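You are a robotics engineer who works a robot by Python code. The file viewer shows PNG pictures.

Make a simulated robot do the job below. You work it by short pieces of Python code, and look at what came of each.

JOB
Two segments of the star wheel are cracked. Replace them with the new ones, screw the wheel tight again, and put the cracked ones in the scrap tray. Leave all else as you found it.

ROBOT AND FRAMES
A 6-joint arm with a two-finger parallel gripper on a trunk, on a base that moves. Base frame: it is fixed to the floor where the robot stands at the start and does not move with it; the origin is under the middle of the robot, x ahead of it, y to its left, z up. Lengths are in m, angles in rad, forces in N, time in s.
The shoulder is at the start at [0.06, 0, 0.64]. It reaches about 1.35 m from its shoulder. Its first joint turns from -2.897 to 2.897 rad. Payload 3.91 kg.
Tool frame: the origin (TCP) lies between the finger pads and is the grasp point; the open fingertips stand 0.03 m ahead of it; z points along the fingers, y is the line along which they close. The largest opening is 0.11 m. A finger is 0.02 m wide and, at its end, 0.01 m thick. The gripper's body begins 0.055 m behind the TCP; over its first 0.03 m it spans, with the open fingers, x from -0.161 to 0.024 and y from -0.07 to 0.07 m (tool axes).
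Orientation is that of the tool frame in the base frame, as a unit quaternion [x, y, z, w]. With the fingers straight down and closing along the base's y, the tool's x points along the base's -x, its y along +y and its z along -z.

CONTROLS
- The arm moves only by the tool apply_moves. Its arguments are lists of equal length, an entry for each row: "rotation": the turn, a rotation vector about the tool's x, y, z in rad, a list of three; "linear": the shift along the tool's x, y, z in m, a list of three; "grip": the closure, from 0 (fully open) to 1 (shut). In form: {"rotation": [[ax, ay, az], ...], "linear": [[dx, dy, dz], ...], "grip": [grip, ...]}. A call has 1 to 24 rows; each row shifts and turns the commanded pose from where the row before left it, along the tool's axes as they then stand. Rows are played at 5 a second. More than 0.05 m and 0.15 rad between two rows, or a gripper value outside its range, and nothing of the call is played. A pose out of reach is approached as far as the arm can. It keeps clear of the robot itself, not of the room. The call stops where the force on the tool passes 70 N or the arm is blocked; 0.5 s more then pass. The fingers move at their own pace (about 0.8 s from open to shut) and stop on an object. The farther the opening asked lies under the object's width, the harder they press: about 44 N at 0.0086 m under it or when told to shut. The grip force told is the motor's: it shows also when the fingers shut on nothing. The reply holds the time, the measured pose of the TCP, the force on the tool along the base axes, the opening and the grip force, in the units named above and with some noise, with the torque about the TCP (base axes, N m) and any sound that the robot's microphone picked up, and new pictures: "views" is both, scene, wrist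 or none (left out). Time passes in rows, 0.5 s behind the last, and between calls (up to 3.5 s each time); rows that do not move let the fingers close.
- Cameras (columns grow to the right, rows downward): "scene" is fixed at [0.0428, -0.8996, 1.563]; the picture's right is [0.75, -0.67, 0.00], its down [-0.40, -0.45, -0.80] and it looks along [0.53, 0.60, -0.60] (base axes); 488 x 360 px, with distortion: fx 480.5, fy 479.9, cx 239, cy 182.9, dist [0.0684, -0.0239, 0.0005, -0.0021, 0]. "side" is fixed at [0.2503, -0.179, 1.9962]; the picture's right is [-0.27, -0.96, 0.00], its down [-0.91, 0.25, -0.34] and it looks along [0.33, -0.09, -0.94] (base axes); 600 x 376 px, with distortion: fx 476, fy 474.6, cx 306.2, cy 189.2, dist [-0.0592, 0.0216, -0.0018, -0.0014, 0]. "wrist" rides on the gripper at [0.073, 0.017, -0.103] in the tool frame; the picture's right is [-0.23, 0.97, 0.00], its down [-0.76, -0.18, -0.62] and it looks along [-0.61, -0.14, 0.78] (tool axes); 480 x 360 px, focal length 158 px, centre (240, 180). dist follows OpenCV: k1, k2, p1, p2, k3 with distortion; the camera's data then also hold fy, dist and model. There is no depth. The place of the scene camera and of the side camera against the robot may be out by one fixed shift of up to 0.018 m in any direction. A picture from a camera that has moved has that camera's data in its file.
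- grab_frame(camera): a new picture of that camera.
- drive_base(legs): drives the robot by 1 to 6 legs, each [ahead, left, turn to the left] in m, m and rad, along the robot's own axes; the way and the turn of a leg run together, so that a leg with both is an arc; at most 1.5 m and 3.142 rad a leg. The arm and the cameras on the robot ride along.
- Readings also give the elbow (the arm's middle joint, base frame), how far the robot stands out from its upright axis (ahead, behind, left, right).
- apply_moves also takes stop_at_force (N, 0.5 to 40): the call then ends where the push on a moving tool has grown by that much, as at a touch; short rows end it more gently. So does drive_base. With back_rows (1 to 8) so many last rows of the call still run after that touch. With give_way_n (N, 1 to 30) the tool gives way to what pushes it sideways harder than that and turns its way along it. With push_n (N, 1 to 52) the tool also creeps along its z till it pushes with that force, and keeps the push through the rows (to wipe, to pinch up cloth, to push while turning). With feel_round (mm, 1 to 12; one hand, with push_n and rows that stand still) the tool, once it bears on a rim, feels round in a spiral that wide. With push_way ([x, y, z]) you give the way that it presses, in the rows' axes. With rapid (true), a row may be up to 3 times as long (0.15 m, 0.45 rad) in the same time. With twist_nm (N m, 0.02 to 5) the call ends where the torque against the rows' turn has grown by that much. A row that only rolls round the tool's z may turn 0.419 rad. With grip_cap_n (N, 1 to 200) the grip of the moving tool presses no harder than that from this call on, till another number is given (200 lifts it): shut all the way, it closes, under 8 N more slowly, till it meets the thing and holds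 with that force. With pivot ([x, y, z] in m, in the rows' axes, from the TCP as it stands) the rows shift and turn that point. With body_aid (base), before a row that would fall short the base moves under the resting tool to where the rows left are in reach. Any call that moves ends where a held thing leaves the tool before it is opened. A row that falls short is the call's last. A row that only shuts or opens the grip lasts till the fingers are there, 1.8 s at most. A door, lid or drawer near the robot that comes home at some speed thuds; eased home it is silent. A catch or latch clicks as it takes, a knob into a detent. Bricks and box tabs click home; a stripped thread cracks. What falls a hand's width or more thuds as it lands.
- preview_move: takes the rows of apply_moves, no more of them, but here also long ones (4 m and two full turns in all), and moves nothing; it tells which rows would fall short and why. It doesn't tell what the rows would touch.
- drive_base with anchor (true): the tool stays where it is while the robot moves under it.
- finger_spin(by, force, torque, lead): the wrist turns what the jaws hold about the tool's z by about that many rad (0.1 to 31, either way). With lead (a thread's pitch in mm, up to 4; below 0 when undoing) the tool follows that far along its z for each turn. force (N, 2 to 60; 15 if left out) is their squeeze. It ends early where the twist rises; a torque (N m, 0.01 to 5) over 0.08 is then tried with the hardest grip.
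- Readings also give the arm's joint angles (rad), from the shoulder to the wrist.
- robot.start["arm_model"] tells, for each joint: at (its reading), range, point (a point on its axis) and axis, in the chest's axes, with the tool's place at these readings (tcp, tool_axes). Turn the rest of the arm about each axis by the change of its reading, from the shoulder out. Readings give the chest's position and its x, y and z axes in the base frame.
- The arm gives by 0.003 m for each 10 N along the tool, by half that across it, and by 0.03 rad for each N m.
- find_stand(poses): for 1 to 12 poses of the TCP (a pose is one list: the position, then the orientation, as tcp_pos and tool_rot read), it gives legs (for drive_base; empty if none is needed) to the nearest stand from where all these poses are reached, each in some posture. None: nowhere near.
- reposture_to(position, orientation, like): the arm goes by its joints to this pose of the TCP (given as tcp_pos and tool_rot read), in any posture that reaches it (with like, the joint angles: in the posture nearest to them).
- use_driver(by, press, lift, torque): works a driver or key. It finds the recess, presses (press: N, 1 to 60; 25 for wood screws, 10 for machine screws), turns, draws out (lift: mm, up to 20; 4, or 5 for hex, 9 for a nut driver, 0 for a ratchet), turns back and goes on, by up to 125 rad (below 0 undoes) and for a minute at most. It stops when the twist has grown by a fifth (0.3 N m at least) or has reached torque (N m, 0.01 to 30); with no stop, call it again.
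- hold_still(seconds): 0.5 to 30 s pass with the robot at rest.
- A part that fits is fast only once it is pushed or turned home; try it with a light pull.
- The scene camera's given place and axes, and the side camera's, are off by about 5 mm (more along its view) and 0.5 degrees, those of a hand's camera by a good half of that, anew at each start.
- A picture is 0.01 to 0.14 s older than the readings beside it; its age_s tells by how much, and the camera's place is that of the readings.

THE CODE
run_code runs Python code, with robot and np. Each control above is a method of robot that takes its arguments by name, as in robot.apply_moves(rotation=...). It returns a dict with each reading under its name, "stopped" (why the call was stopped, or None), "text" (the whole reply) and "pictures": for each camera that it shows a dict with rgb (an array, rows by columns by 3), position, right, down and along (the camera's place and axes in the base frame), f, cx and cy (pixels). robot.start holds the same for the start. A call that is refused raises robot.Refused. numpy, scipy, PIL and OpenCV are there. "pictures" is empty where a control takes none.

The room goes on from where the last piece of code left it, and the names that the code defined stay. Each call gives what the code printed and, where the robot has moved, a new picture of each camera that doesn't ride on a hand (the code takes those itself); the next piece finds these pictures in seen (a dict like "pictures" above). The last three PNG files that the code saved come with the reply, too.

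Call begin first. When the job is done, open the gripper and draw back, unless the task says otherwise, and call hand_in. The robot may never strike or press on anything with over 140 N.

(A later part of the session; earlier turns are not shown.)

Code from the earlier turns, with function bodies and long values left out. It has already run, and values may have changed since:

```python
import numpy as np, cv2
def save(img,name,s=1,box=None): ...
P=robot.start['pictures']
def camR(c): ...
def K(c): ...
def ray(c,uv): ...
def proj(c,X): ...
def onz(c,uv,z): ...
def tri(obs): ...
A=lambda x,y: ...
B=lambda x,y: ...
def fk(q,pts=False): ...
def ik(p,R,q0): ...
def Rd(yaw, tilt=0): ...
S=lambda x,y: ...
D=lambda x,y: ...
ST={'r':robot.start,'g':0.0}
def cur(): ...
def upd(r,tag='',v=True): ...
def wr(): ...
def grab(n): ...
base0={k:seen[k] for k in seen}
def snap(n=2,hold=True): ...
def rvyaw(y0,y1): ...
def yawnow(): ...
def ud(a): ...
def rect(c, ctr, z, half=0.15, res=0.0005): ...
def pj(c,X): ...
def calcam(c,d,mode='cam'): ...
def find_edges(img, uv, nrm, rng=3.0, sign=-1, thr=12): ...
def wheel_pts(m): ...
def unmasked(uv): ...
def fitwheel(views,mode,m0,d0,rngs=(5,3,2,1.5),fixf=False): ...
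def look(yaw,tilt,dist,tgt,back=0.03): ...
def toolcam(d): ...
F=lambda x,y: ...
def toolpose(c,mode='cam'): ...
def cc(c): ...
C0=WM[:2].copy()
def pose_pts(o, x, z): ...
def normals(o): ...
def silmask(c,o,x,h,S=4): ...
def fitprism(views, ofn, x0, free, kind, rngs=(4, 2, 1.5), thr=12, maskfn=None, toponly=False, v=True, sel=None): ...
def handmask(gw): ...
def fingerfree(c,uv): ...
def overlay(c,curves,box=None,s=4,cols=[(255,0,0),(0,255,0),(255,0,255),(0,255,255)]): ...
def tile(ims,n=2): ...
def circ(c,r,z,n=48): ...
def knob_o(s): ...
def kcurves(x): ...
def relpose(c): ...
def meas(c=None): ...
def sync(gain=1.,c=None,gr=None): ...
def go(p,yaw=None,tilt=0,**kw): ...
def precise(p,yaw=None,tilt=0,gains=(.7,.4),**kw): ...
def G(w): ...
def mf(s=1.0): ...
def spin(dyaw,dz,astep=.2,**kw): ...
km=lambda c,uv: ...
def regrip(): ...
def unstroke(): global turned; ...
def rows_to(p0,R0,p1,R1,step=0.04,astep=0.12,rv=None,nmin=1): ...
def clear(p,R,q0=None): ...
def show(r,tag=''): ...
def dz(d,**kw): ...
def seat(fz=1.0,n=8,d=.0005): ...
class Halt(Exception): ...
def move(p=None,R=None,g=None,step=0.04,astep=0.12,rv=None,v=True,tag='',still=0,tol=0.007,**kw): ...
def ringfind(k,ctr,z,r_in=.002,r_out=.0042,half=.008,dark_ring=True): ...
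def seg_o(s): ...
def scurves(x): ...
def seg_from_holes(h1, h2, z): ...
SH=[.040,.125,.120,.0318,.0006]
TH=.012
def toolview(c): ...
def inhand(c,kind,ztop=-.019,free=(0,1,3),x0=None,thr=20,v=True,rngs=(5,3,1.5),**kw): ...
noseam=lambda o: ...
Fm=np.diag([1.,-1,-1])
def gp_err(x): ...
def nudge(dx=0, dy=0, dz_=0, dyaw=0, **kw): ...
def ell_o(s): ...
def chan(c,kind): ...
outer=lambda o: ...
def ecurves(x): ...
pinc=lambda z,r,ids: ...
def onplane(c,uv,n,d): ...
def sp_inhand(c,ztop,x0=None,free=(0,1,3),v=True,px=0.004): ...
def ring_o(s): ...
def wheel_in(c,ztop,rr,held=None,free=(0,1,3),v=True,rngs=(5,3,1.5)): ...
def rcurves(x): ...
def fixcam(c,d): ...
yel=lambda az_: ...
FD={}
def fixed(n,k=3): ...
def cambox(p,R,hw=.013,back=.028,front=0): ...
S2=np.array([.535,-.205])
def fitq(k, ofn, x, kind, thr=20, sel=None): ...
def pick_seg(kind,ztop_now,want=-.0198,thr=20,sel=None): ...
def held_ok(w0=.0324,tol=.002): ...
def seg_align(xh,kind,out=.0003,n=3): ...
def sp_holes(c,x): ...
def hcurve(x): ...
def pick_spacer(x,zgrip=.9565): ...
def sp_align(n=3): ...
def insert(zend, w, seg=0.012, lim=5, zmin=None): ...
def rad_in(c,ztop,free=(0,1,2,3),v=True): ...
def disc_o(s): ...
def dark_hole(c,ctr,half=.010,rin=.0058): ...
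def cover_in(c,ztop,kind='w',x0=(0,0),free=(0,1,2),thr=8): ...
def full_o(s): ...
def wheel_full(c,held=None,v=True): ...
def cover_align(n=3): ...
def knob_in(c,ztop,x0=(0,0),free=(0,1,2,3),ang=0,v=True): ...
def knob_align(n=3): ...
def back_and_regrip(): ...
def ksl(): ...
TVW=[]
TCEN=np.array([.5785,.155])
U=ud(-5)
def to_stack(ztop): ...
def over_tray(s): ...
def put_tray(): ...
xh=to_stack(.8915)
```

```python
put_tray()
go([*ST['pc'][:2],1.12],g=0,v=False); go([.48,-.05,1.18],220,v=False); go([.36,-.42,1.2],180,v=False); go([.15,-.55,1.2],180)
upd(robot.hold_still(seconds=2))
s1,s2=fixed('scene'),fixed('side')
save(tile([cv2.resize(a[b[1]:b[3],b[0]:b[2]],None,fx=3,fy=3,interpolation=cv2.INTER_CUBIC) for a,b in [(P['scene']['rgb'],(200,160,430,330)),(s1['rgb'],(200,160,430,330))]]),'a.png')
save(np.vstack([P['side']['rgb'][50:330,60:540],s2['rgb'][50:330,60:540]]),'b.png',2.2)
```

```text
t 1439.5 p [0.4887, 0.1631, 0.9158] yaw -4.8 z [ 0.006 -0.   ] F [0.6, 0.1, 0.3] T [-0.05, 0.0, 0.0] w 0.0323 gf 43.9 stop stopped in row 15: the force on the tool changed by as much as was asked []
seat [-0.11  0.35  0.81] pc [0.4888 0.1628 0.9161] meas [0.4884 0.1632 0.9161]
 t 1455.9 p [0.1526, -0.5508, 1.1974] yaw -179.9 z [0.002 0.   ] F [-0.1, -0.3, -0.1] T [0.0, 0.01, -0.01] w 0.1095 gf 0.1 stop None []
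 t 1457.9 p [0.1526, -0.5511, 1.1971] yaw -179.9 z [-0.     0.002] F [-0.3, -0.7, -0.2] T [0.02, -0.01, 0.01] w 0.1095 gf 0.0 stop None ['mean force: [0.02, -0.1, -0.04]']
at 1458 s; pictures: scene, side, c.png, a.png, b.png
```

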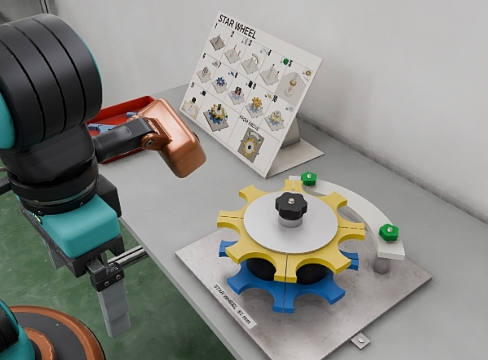

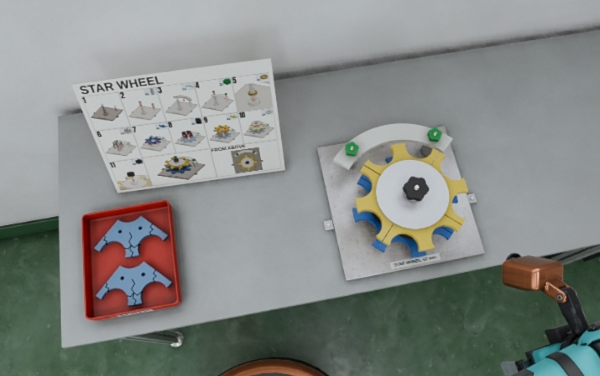

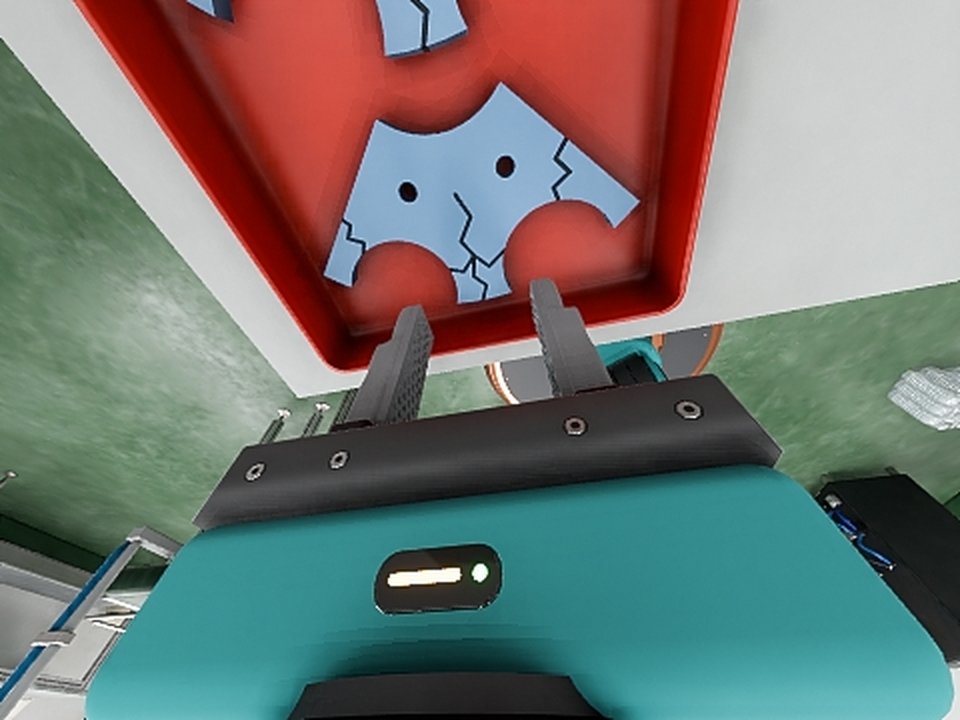

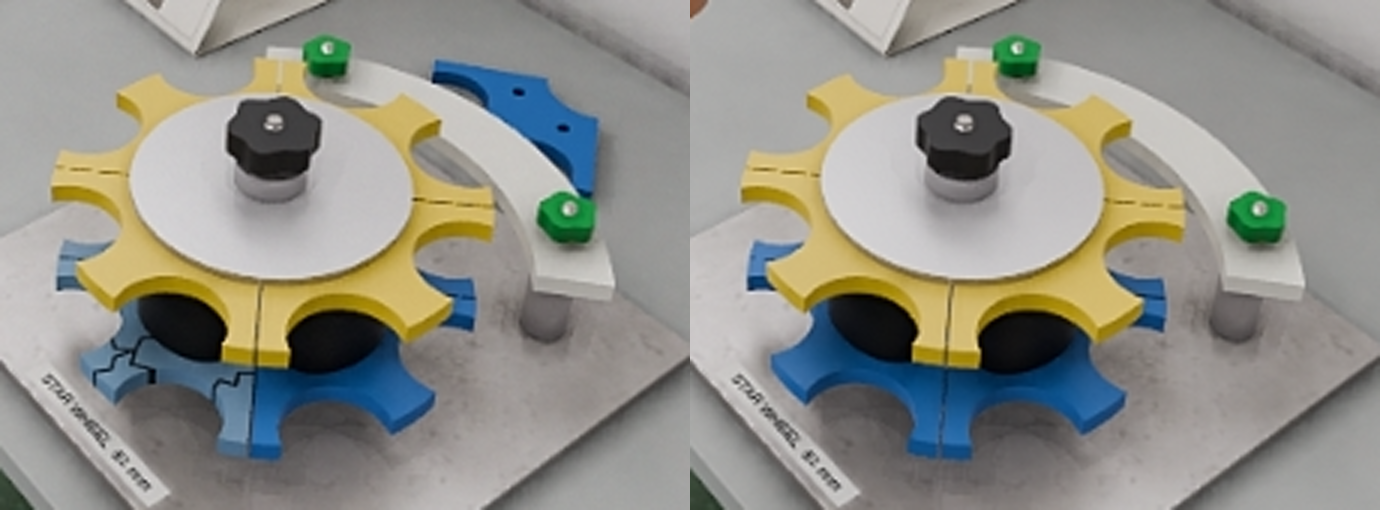

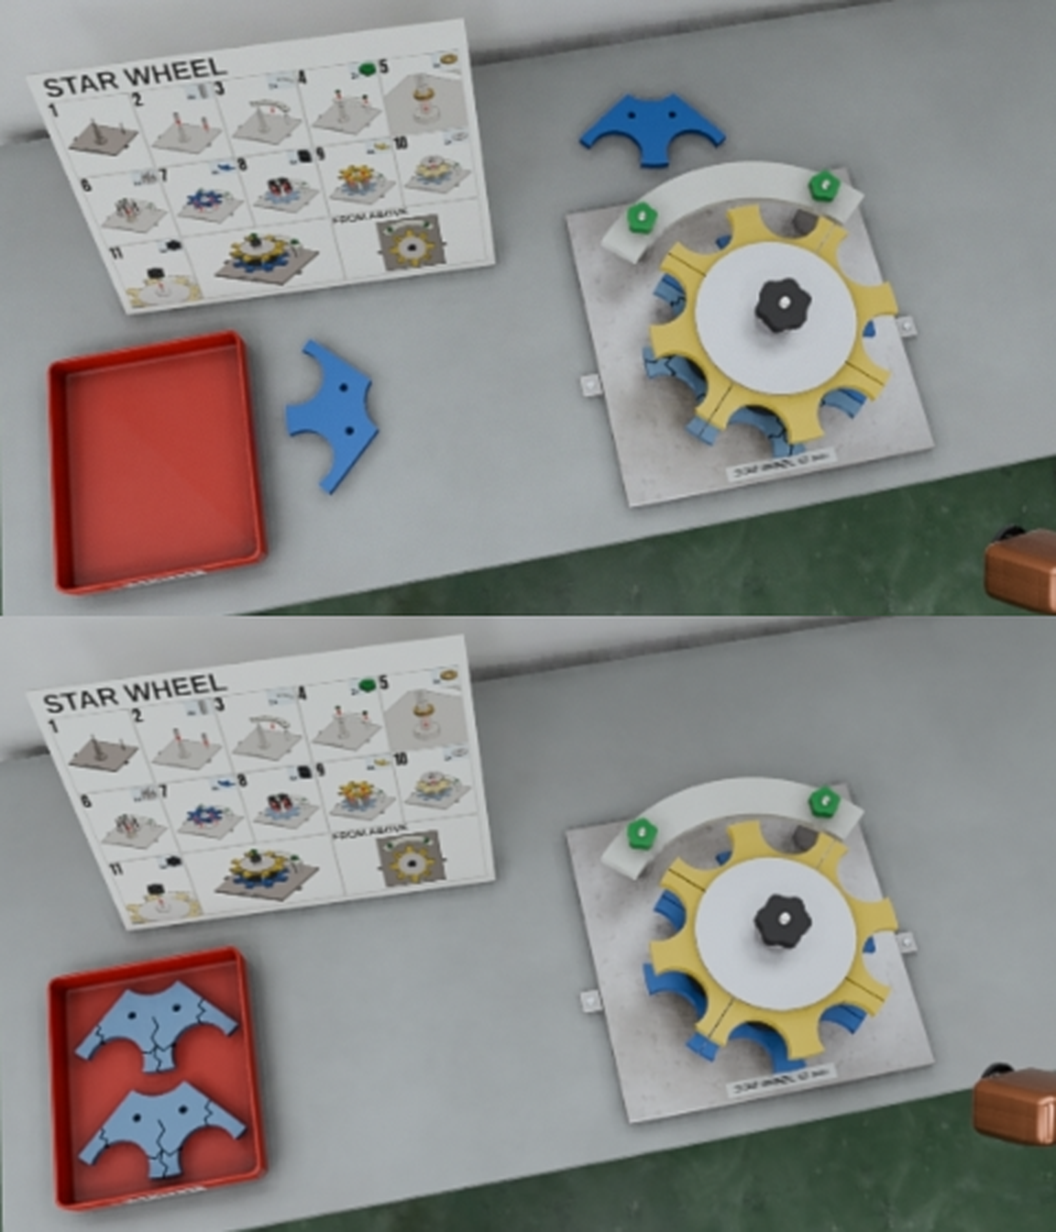

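Request:
hand_in()

```text
Handed in.
```

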